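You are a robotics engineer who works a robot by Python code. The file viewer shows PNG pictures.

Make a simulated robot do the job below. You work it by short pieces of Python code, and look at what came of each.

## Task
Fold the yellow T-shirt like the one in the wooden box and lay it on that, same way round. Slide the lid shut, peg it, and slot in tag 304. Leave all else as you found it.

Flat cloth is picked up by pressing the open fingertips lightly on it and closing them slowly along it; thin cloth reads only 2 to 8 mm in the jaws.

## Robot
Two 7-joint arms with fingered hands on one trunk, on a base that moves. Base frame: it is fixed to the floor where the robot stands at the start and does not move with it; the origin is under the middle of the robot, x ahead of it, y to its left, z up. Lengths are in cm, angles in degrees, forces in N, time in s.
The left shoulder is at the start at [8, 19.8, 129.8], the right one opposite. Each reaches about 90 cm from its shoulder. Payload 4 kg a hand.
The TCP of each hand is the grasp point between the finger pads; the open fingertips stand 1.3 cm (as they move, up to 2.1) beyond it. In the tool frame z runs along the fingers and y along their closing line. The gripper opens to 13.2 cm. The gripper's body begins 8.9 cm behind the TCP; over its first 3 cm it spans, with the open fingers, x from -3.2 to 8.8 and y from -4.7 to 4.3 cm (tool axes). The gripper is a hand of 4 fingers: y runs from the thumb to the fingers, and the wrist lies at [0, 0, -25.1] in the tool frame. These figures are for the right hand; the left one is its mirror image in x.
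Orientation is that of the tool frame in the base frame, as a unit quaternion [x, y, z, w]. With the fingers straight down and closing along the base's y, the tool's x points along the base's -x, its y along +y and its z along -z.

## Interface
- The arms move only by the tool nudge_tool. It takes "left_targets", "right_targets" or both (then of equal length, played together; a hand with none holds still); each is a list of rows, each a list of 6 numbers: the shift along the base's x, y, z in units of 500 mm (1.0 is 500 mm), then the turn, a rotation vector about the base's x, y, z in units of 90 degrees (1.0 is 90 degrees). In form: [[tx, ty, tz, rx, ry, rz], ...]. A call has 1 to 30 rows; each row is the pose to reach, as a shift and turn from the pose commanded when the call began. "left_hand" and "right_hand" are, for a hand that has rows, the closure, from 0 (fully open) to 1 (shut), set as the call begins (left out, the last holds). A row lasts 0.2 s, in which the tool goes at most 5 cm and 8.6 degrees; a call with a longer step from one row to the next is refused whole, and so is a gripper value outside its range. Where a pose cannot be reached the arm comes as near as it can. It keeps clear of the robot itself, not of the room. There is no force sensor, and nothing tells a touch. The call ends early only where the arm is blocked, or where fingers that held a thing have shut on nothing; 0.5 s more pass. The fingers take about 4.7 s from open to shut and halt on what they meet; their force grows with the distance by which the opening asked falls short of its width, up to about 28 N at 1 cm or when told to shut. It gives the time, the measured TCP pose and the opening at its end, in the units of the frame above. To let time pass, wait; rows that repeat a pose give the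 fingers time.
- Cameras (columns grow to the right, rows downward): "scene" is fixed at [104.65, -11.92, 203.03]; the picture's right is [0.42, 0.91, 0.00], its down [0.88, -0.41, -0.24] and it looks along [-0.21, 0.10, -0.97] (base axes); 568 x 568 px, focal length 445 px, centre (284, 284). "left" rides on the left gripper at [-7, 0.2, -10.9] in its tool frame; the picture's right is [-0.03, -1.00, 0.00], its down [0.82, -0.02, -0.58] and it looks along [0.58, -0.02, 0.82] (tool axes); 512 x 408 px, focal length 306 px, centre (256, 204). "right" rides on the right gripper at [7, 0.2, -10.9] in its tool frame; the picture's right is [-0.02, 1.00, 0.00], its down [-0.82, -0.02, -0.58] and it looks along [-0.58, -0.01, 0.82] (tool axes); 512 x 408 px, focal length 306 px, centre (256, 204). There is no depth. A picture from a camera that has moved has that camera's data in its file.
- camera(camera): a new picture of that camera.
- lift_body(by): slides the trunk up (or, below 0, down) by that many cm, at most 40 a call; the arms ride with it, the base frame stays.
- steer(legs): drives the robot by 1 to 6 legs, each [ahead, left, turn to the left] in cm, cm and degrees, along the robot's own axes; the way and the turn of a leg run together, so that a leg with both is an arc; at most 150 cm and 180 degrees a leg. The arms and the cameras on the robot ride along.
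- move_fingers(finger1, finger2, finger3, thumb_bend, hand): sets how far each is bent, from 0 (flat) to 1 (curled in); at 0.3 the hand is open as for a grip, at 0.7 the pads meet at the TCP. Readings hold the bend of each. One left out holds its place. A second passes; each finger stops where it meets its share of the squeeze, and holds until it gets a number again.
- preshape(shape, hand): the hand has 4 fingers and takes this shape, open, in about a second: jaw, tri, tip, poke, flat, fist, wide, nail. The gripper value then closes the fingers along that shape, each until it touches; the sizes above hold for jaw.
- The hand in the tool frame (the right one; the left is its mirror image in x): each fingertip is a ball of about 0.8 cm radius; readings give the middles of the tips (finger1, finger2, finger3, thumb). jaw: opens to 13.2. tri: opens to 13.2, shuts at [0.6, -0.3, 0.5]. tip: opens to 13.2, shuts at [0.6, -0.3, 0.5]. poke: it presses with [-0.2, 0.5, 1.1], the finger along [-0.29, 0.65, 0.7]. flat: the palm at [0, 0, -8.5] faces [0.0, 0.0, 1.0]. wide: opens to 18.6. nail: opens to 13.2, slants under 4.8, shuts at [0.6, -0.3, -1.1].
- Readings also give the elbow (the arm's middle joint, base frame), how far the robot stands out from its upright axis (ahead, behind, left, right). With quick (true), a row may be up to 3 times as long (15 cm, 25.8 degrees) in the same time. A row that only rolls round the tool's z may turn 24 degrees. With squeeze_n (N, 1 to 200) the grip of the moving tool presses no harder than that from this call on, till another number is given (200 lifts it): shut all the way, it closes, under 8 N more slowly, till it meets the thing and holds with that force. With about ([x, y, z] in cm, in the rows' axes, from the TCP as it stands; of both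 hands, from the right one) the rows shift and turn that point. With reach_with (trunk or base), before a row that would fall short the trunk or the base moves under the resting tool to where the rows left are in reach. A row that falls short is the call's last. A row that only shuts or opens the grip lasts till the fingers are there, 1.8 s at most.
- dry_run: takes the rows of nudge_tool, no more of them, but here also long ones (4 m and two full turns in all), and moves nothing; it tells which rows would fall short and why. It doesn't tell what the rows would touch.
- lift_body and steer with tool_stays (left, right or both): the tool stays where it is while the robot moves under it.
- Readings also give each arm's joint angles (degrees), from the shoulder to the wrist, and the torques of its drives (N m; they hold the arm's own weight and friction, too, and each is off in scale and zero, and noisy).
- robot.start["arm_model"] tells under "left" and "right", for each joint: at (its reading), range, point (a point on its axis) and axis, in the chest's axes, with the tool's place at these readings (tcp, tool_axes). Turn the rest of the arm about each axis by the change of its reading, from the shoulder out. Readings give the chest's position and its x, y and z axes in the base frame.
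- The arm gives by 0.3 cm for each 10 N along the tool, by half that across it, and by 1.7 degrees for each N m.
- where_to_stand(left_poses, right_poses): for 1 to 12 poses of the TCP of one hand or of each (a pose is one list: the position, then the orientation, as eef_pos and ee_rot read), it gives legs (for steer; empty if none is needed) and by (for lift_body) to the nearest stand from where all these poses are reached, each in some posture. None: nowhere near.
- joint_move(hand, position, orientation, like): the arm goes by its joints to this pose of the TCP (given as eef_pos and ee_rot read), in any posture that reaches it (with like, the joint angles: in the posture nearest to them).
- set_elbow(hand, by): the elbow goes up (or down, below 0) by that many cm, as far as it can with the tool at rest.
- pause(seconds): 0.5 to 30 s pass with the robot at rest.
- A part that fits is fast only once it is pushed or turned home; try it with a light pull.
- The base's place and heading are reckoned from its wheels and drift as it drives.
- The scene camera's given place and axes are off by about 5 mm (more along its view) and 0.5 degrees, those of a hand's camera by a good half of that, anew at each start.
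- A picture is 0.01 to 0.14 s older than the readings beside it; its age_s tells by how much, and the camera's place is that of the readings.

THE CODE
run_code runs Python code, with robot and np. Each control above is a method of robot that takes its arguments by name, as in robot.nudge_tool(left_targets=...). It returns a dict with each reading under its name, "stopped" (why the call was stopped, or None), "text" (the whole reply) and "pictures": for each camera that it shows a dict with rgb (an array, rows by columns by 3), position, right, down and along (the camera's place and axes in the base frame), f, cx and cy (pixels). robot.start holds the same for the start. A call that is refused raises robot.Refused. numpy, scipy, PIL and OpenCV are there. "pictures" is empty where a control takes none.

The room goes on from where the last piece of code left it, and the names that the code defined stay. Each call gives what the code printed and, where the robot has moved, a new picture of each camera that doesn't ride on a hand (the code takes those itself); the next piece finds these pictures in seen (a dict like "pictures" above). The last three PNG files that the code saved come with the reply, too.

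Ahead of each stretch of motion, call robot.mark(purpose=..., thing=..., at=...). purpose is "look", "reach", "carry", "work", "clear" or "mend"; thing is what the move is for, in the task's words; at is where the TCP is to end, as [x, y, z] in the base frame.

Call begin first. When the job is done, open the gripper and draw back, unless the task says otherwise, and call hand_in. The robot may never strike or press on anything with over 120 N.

Request:
begin()

```text
The code runs in /workdir/runs/start0.
time_s: 0.0
left_eef_pos: [40.84, 29.16, 92.1]
left_ee_rot: [0.001, 1.0, 0.001, 0.001]
left_gripper_width: 13.2
left_shape: jaw
left_bend: [0.3, 0.3, 0.3, 0.3]
left_fingertips: [[-1.79, 7.41, 0.51], [1.8, 7.45, 0.53], [1.79, -7.4, 0.47], [-1.91, -7.49, 0.52]]
left_joint angles: [16.2, -39.2, 88.3, 64.4, 61.4, -149.4, 135.1]
left_joint torques: [-0.45, 5.29, 12.34, 5.6, 0.03, 0.15, 0.02]
left_elbow: [12.3, 21.0, 108.5]
right_eef_pos: [63.12, -47.86, 98.17]
right_ee_rot: [0.001, 1.0, 0.0, 0.0]
right_gripper_width: 13.2
right_shape: jaw
right_bend: [0.3, 0.3, 0.3, 0.3]
right_fingertips: [[1.78, 7.41, 0.49], [-1.8, 7.38, 0.49], [-1.76, -7.37, 0.56], [1.77, -7.35, 0.57]]
right_joint angles: [27.1, 63.8, -3.1, 47.8, 53.1, -138.9, -63.9]
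right_joint torques: [0.01, 19.18, 6.28, 6.07, 0.05, 0.14, -0.24]
right_elbow: [36.0, -34.1, 117.3]
trunk travel left (down, up): [-70.7, 13.3]
robot x, y, heading: [0.46, 0.02, 0.4]
stands out: [69.0, 28.0, 38.0, 56.0]
chest position: [0.33, -0.1, 129.74]
chest axes: [[1.0, 0.0, -0.0025], [0.0, 1.0, 0.0008], [0.0025, -0.0008, 1.0]]
at 0 s; pictures: scene
```

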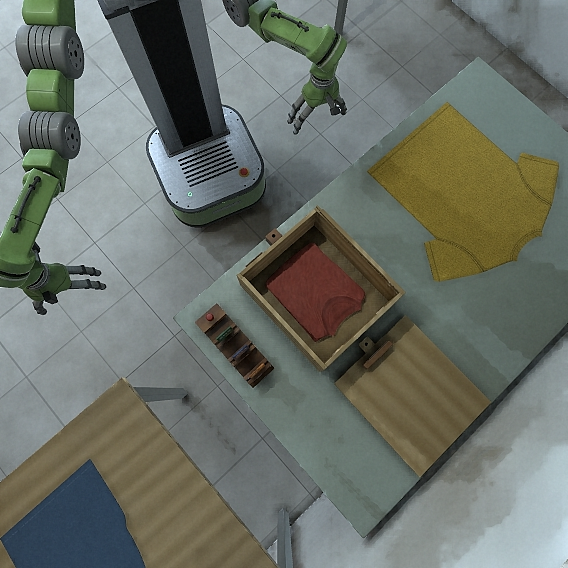

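```python
from PIL import Image
import cv2, json
print(robot.start.keys())
print(robot.start['arm_model'])
s=robot.start['pictures']['scene']
print({k:v for k,v in s.items() if k!='rgb'})
Image.fromarray(s['rgb']).resize((1704,1704),Image.LANCZOS).save('s.png')
for c in ['left','right']:
    r=robot.camera(camera=c)
    p=r['pictures'][c]
    print({k:v for k,v in p.items() if k!='rgb'})
    Image.fromarray(p['rgb']).resize((1024,816),Image.LANCZOS).save(c+'.png')
```

```text
dict_keys(['stopped', 'text', 'time_s', 'left_eef_pos', 'left_ee_rot', 'left_gripper_width', 'left_shape', 'left_bend', 'left_fingertips', 'left_joint angles', 'left_joint torques', 'left_elbow', 'right_eef_pos', 'right_ee_rot', 'right_gripper_width', 'right_shape', 'right_bend', 'right_fingertips', 'right_joint angles', 'right_joint torques', 'right_elbow', 'trunk travel left (down, up)', 'robot x, y, heading', 'stands out', 'chest position', 'chest axes', 'pictures', 'arm_model'])
{'left': {'at': [16.23, -39.17, 88.3, 64.37, 61.37, -149.43, 135.07], 'range': [[-107.0, 107.0], [-66.0, 124.0], [-26.0, 95.0], [2.0, 147.0], [-164.0, 164.0], [-164.0, 164.0], [-172.0, 172.0]], 'point': [[7.65, 19.86, 10.02], [7.67, 19.85, 0.02], [-2.48, 16.88, -13.02], [12.0, 21.08, -21.26], [21.97, 23.98, -20.64], [40.22, 29.31, -12.33], [40.26, 29.3, -19.33]], 'axis': [[-0.0025, 0.0008, 1.0], [0.2794, -0.9602, 0.0014], [0.2794, -0.9602, 0.0014], [0.2794, -0.9602, 0.0014], [-0.8796, -0.2566, -0.4007], [-0.6167, -0.6108, 0.4966], [-0.0059, 0.0001, 1.0]], 'slides': [False, False, False, False, False, False, False], 'tcp': [40.37, 29.3, -37.47], 'tool_axes': [[-1.0, 0.0011, -0.0059], [0.0011, 1.0, -0.0001], [0.0059, -0.0001, -1.0]]}, 'right': {'at': [27.05, 63.8, -3.11, 47.79, 53.09, -138.86, -63.89], 'range': [[-107.0,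 107.0], [-66.0, 124.0], [-26.0, 95.0], [2.0, 147.0], [-164.0, 164.0], [-164.0, 164.0], [-172.0, 172.0]], 'point': [[7.65, -19.65, 10.05], [7.67, -19.66, 0.05], [21.11, -26.51, -7.33], [35.74, -33.98, -12.37], [45.0, -38.71, -12.66], [62.51, -47.66, -6.04], [62.54, -47.67, -13.04]], 'axis': [[0.0025, -0.0008, -1.0], [-0.4548, -0.8906, -0.0005], [-0.4548, -0.8906, -0.0005], [-0.4548, -0.8906, -0.0005], [0.8439, -0.4311, 0.3193], [0.3826, -0.779, -0.4967], [0.0044, -0.0023, -1.0]], 'slides': [False, False, False, False, False, False, False], 'tcp': [62.62, -47.71, -31.17], 'tool_axes': [[-1.0, 0.0009, -0.0044], [0.0009, 1.0, -0.0022], [0.0044, -0.0023, -1.0]]}}
{'position': array([104.65, -11.92, 203.03]), 'right': array([0.4214, 0.9069, 0.    ]), 'down': array([ 0.8812, -0.4095, -0.2364]), 'along': array([-0.2144,  0.0996, -0.9717]), 'f': 444.6, 'cx': 284.0, 'cy': 284.0, 'age_s': 0.035}
{'position': array([ 47.86,  29.41, 102.95]), 'right': array([ 0.0253, -0.9997, -0.0019]), 'down': array([-0.8163, -0.0218,  0.5771]), 'along': array([-0.577 , -0.0131, -0.8167]), 'f': 305.6, 'cx': 256.0, 'cy': 204.0, 'age_s': 0.044}
{'position': array([ 56.19, -47.67, 109.05]), 'right': array([ 2.510e-02,  9.997e-01, -4.000e-04]), 'down': array([ 0.8166, -0.0203,  0.5768]), 'along': array([ 0.5767, -0.0148, -0.8169]), 'f': 305.6, 'cx': 256.0, 'cy': 204.0, 'age_s': 0.031}
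at 0 s; pictures: s.png, left.png, right.png
```

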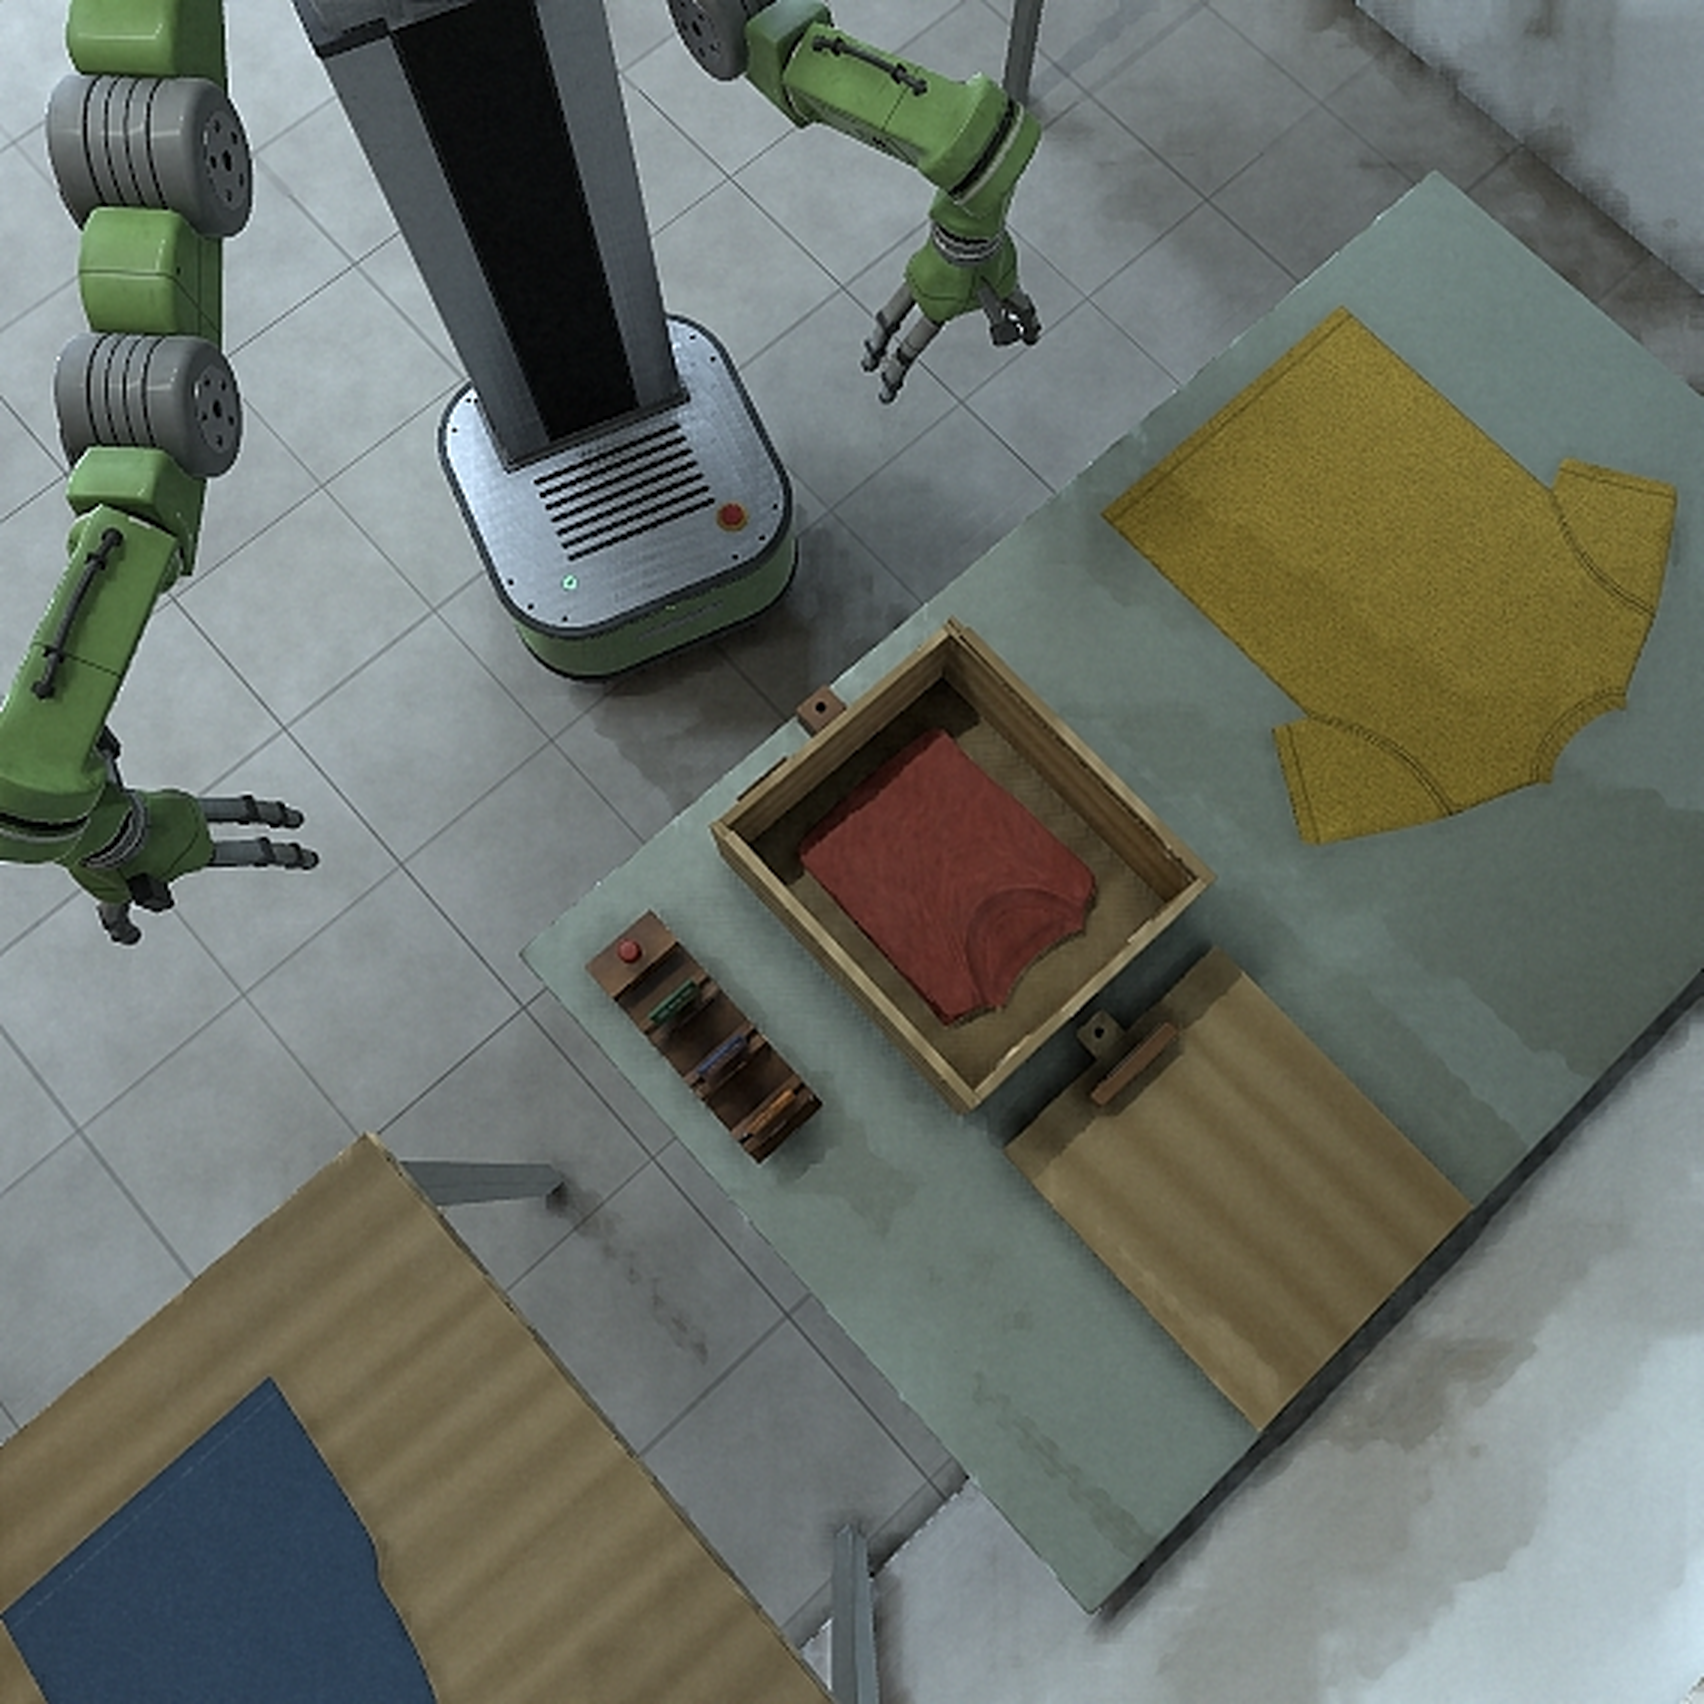

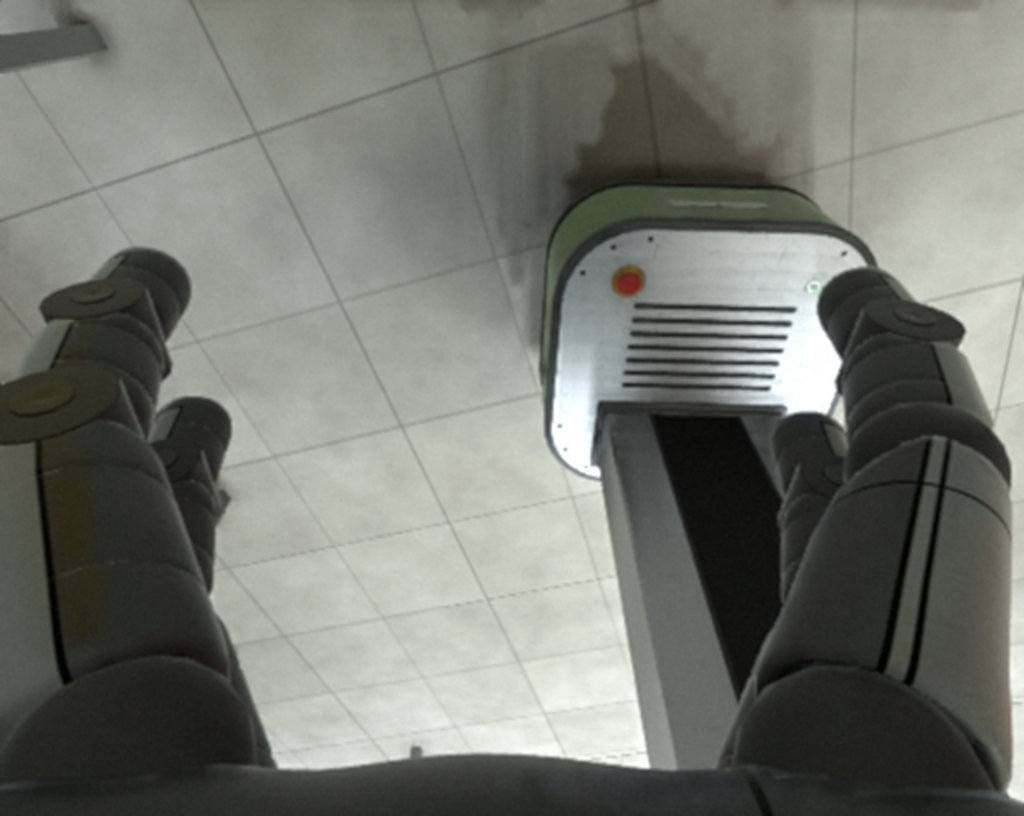

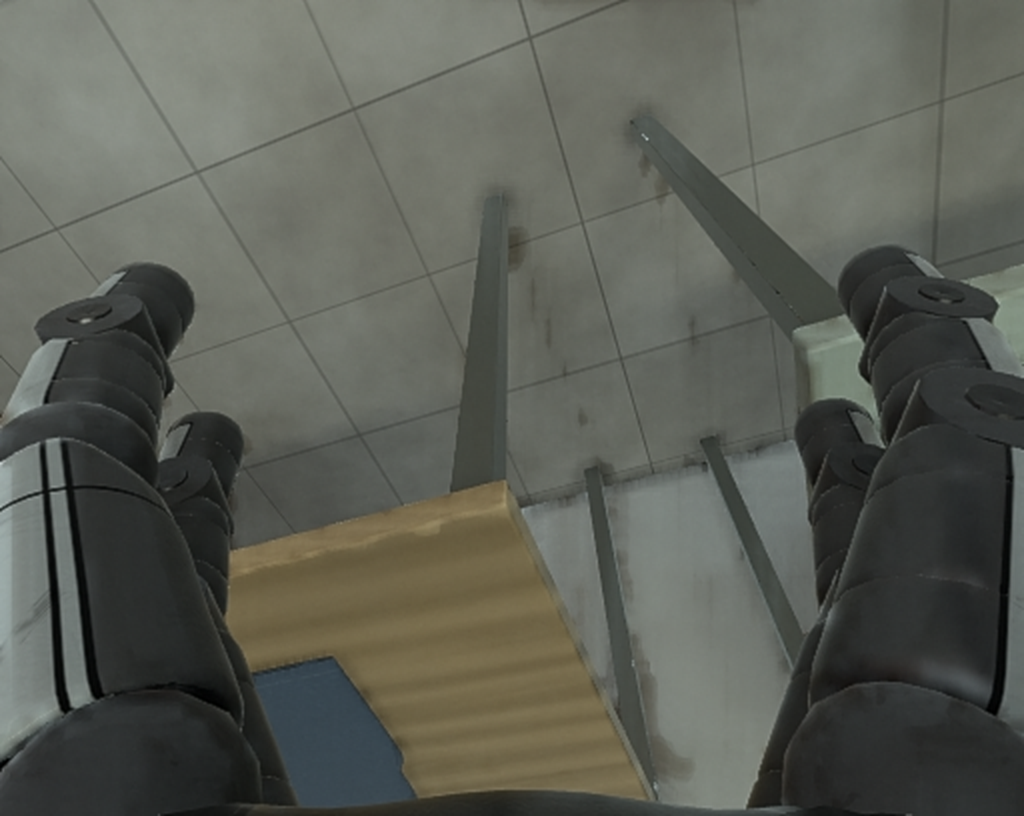

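```python
from scipy.spatial.transform import Rotation as R
def ray(p,u,v):
    d=p['along']+p['right']*(u-p['cx'])/p['f']+p['down']*(v-p['cy'])/p['f']
    return np.array(p['position']),d/np.linalg.norm(d)
def hit(p,u,v,z):
    o,d=ray(p,u,v); return o+d*(z-o[2])/d[2]
def proj(p,X):
    X=np.array(X,float)-p['position']
    z=X@p['along']; return np.stack([p['cx']+p['f']*(X@p['right'])/z,p['cy']+p['f']*(X@p['down'])/z],-1)
def tri(obs):
    A=np.zeros((3,3));b=np.zeros(3)
    for p,u,v in obs:
        o,d=ray(p,u,v);M=np.eye(3)-np.outer(d,d);A+=M;b+=M@o
    X=np.linalg.solve(A,b)
    return X,[np.round(proj(p,X)-[u,v],1) for p,u,v in obs]
def snap(c,n=1):
    ps=[robot.camera(camera=c)['pictures'][c] for i in range(n)]
    p=dict(ps[-1]); p['rgb']=np.mean([q['rgb'].astype(float) for q in ps],0)
    return p
def crop(p,u0,v0,u1,v1,k,name,gain=1.0,gamma=1.0):
    a=np.clip(p['rgb'][v0:v1,u0:u1].astype(float)*gain,0,255)
    a=(255*(a/255)**gamma).astype(np.uint8)
    Image.fromarray(a).resize(((u1-u0)*k,(v1-v0)*k),Image.BICUBIC).save(name)
S0=snap('scene',6); Rr=snap('right'); 
print(tri([(S0,521/3,955/3),(Rr,795/2,335/2)]))
print(tri([(S0,368/3,1133/3),(Rr,505/2,482/2)]))
print(tri([(S0,272/3,1378/3),(Rr,333/2,657/2)]))
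crop(S0,225,195,415,385,7,'a.png',1.3,0.8)
crop(S0,185,290,295,400,10,'b.png',1.3,0.8)
crop(S0,350,85,568,303,6,'c.png',1.2,0.9)
```

```text
(array([ 73.14009284, -31.86107975,  78.24676262]), [array([-0.3,  0.6]), array([ 1.5, -0.9])])
(array([ 82.66817059, -49.33912811,  80.05475498]), [array([ 1.9, -1.3]), array([-4.3,  1.7])])
(array([ 98.98903641, -63.24113131,  81.66514604]), [array([ 2.6, -1. ]), array([-4.1,  1.3])])
at 0 s; pictures: a.png, b.png, c.png
```

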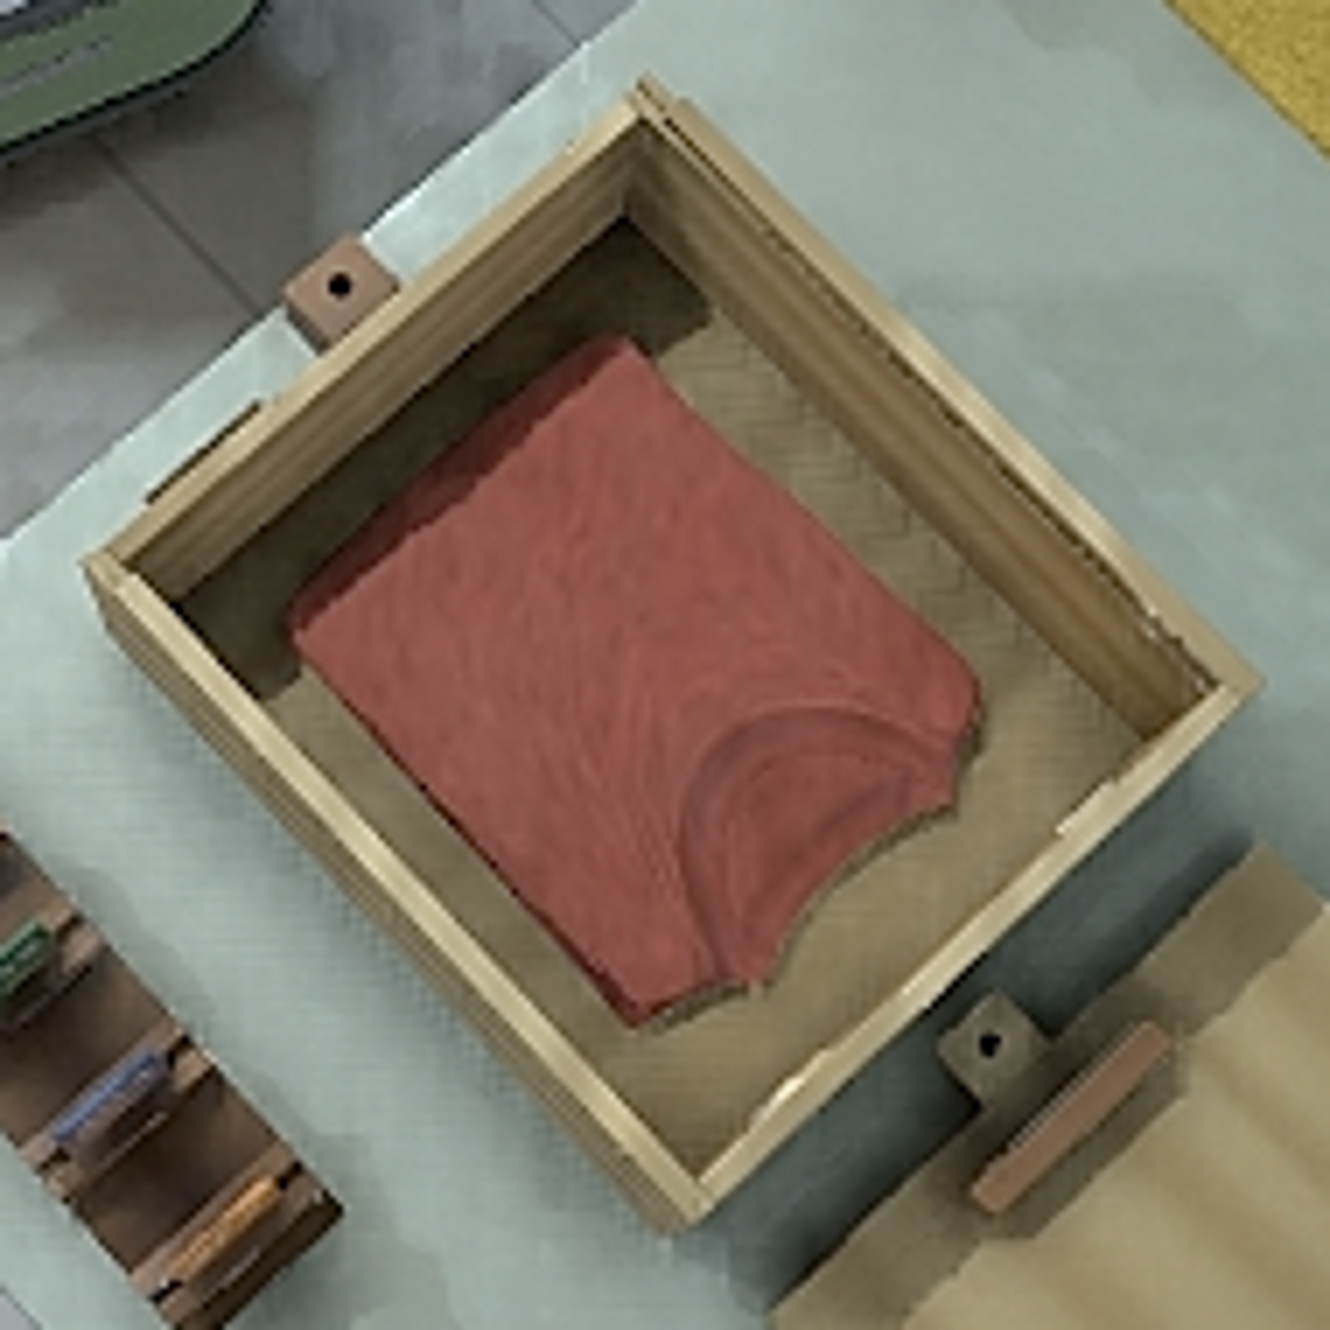

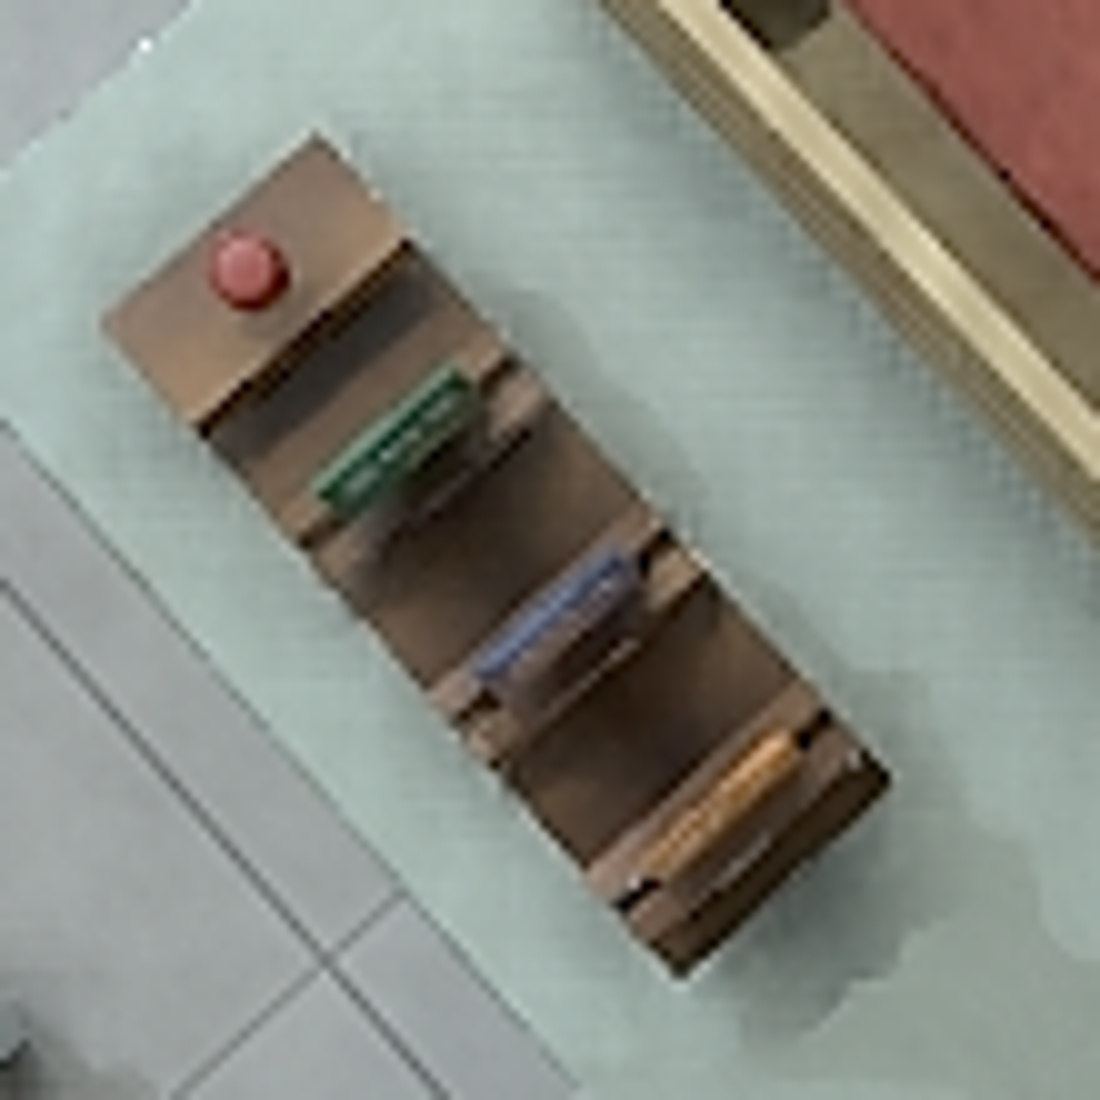

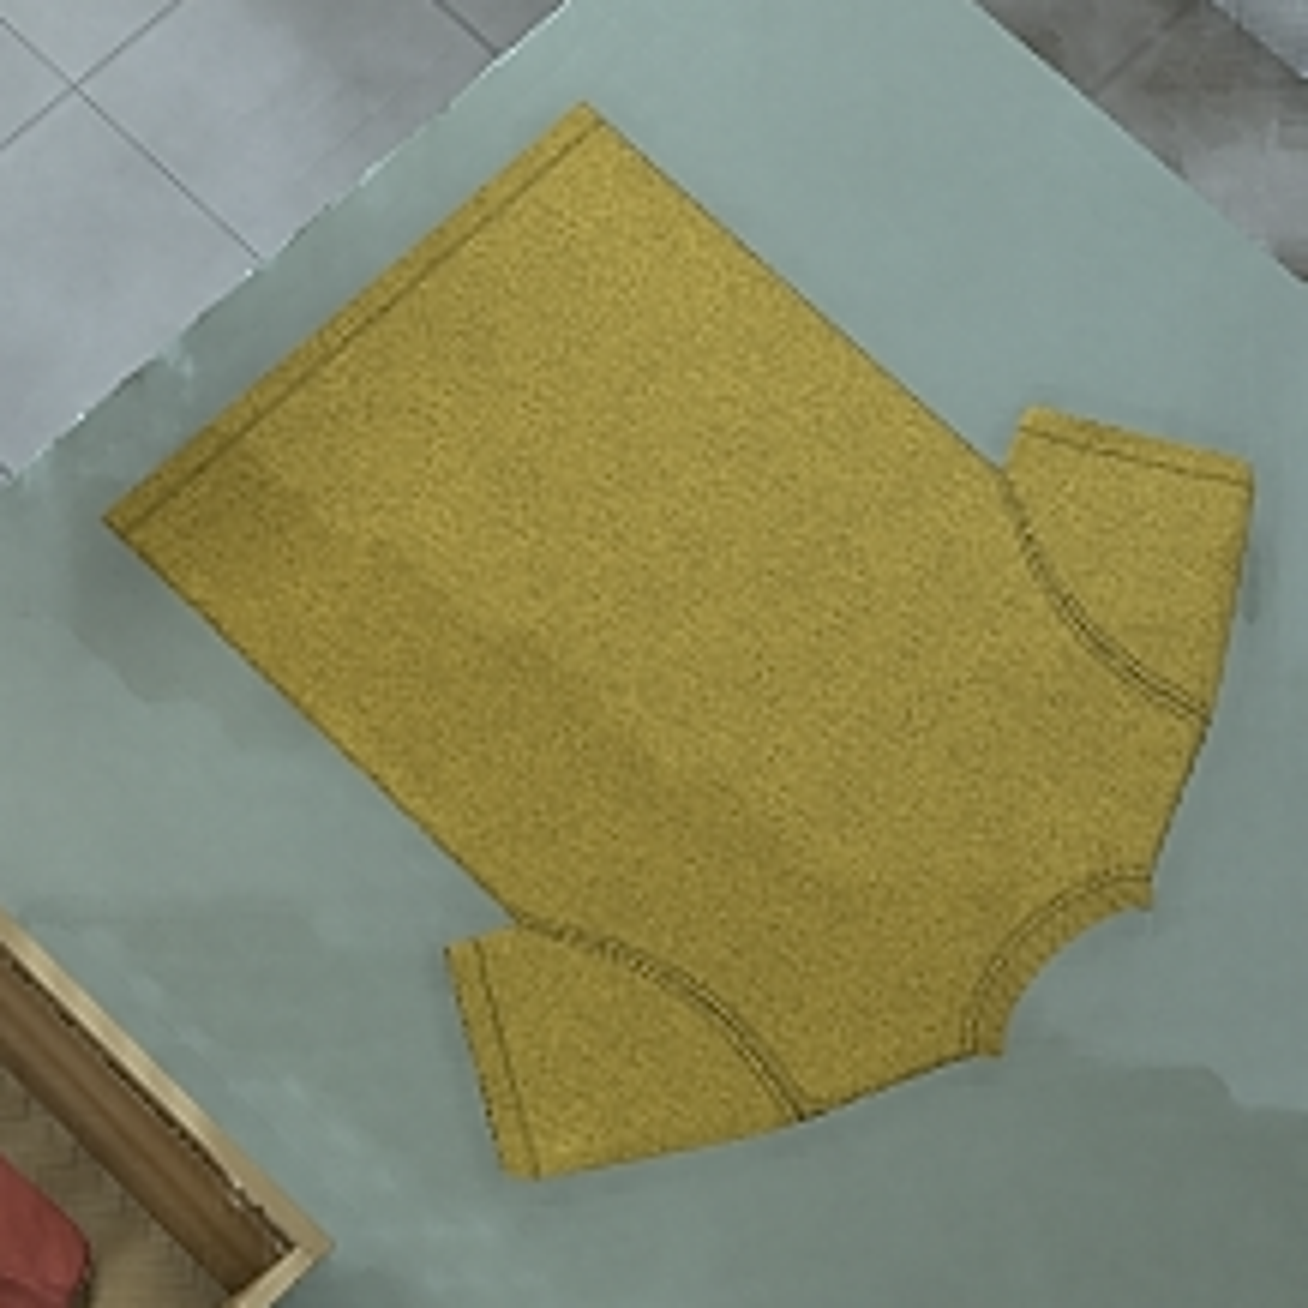

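```python
ZT=78.0
for n,(u,v) in dict(c1=(521,955),c2=(1436,170),c3=(1093,1613),far=(1700,965)).items():
    print(n,hit(S0,u/3-.33,v/3-.33,ZT).round(1))
a=hit(S0,521/3,955/3,ZT);b=hit(S0,1436/3,170/3,ZT);c=hit(S0,1093/3,1613/3,ZT)
print(np.degrees(np.arctan2(*(b-a)[[1,0]])),np.degrees(np.arctan2(*(c-a)[[1,0]])),np.linalg.norm(b-a),np.linalg.norm(c-a))
```

```text
c1 [ 72.8 -31.8  78. ]
c2 [33.9 91.8 78. ]
c3 [145.7  -8.6  78. ]
far [120.7  68.9  78. ]
107.47625721506589 17.66504184420239 129.57845804086952 76.48345596176026
at 0 s; pictures: none, as the robot has not moved
```

```python
TH=np.radians(17.6)
EA=np.array([np.cos(TH),np.sin(TH),0]);EB=np.array([-np.sin(TH),np.cos(TH),0]);EZ=np.array([0,0,1.])
def W(a,b,z): return a*EA+b*EB+z*EZ      # table axes (same origin) -> base
def T(X): X=np.array(X); return np.stack([X@EA,X@EB,X[...,2]],-1)
from PIL import ImageDraw
def top(p,a0,a1,b0,b1,z,k,name,grid=5,gain=1.2,gamma=0.85,pts=None):
    # a up, b to the left
    H=int((a1-a0)*k);Wd=int((b1-b0)*k)
    aa=a1-(np.arange(H)+.5)/k; bb=b1-(np.arange(Wd)+.5)/k
    A,B=np.meshgrid(aa,bb,indexing='ij')
    X=A[...,None]*EA+B[...,None]*EB+z*EZ
    uv=proj(p,X).astype(np.float32)
    behind=((X-p['position'])@p['along'])<=0
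    uv[behind]=-100
    im=cv2.remap(p['rgb'].astype(np.float32),uv[...,0]-.5,uv[...,1]-.5,cv2.INTER_CUBIC)
    im=(255*np.clip(im*gain/255,0,1)**gamma).astype(np.uint8)
    I=Image.fromarray(im);d=ImageDraw.Draw(I,'RGBA')
    if grid:
        for a in np.arange(np.ceil(a0/grid)*grid,a1,grid):
            y=(a1-a)*k;d.line([(0,y),(Wd,y)],fill=(255,255,255,60));d.text((2,y),'%g'%a,fill=(255,255,255,255))
        for b in np.arange(np.ceil(b0/grid)*grid,b1,grid):
            x=(b1-b)*k;d.line([(x,0),(x,H)],fill=(255,255,255,60));d.text((x+2,2),'%g'%b,fill=(255,255,255,255))
    for q in (pts or []):
        x=(b1-q[1])*k;y=(a1-q[0])*k;d.ellipse([x-3,y-3,x+3,y+3],outline=(255,0,0,255))
    I.save(name);return im
top(S0,52,140,-58,82,78,12,'a.png')
top(S0,56,122,8,78,78.3,20,'b.png')
top(S0,56,110,-52,4,80,24,'c.png');
```

```text
at 0 s; pictures: a.png, b.png, c.png
```

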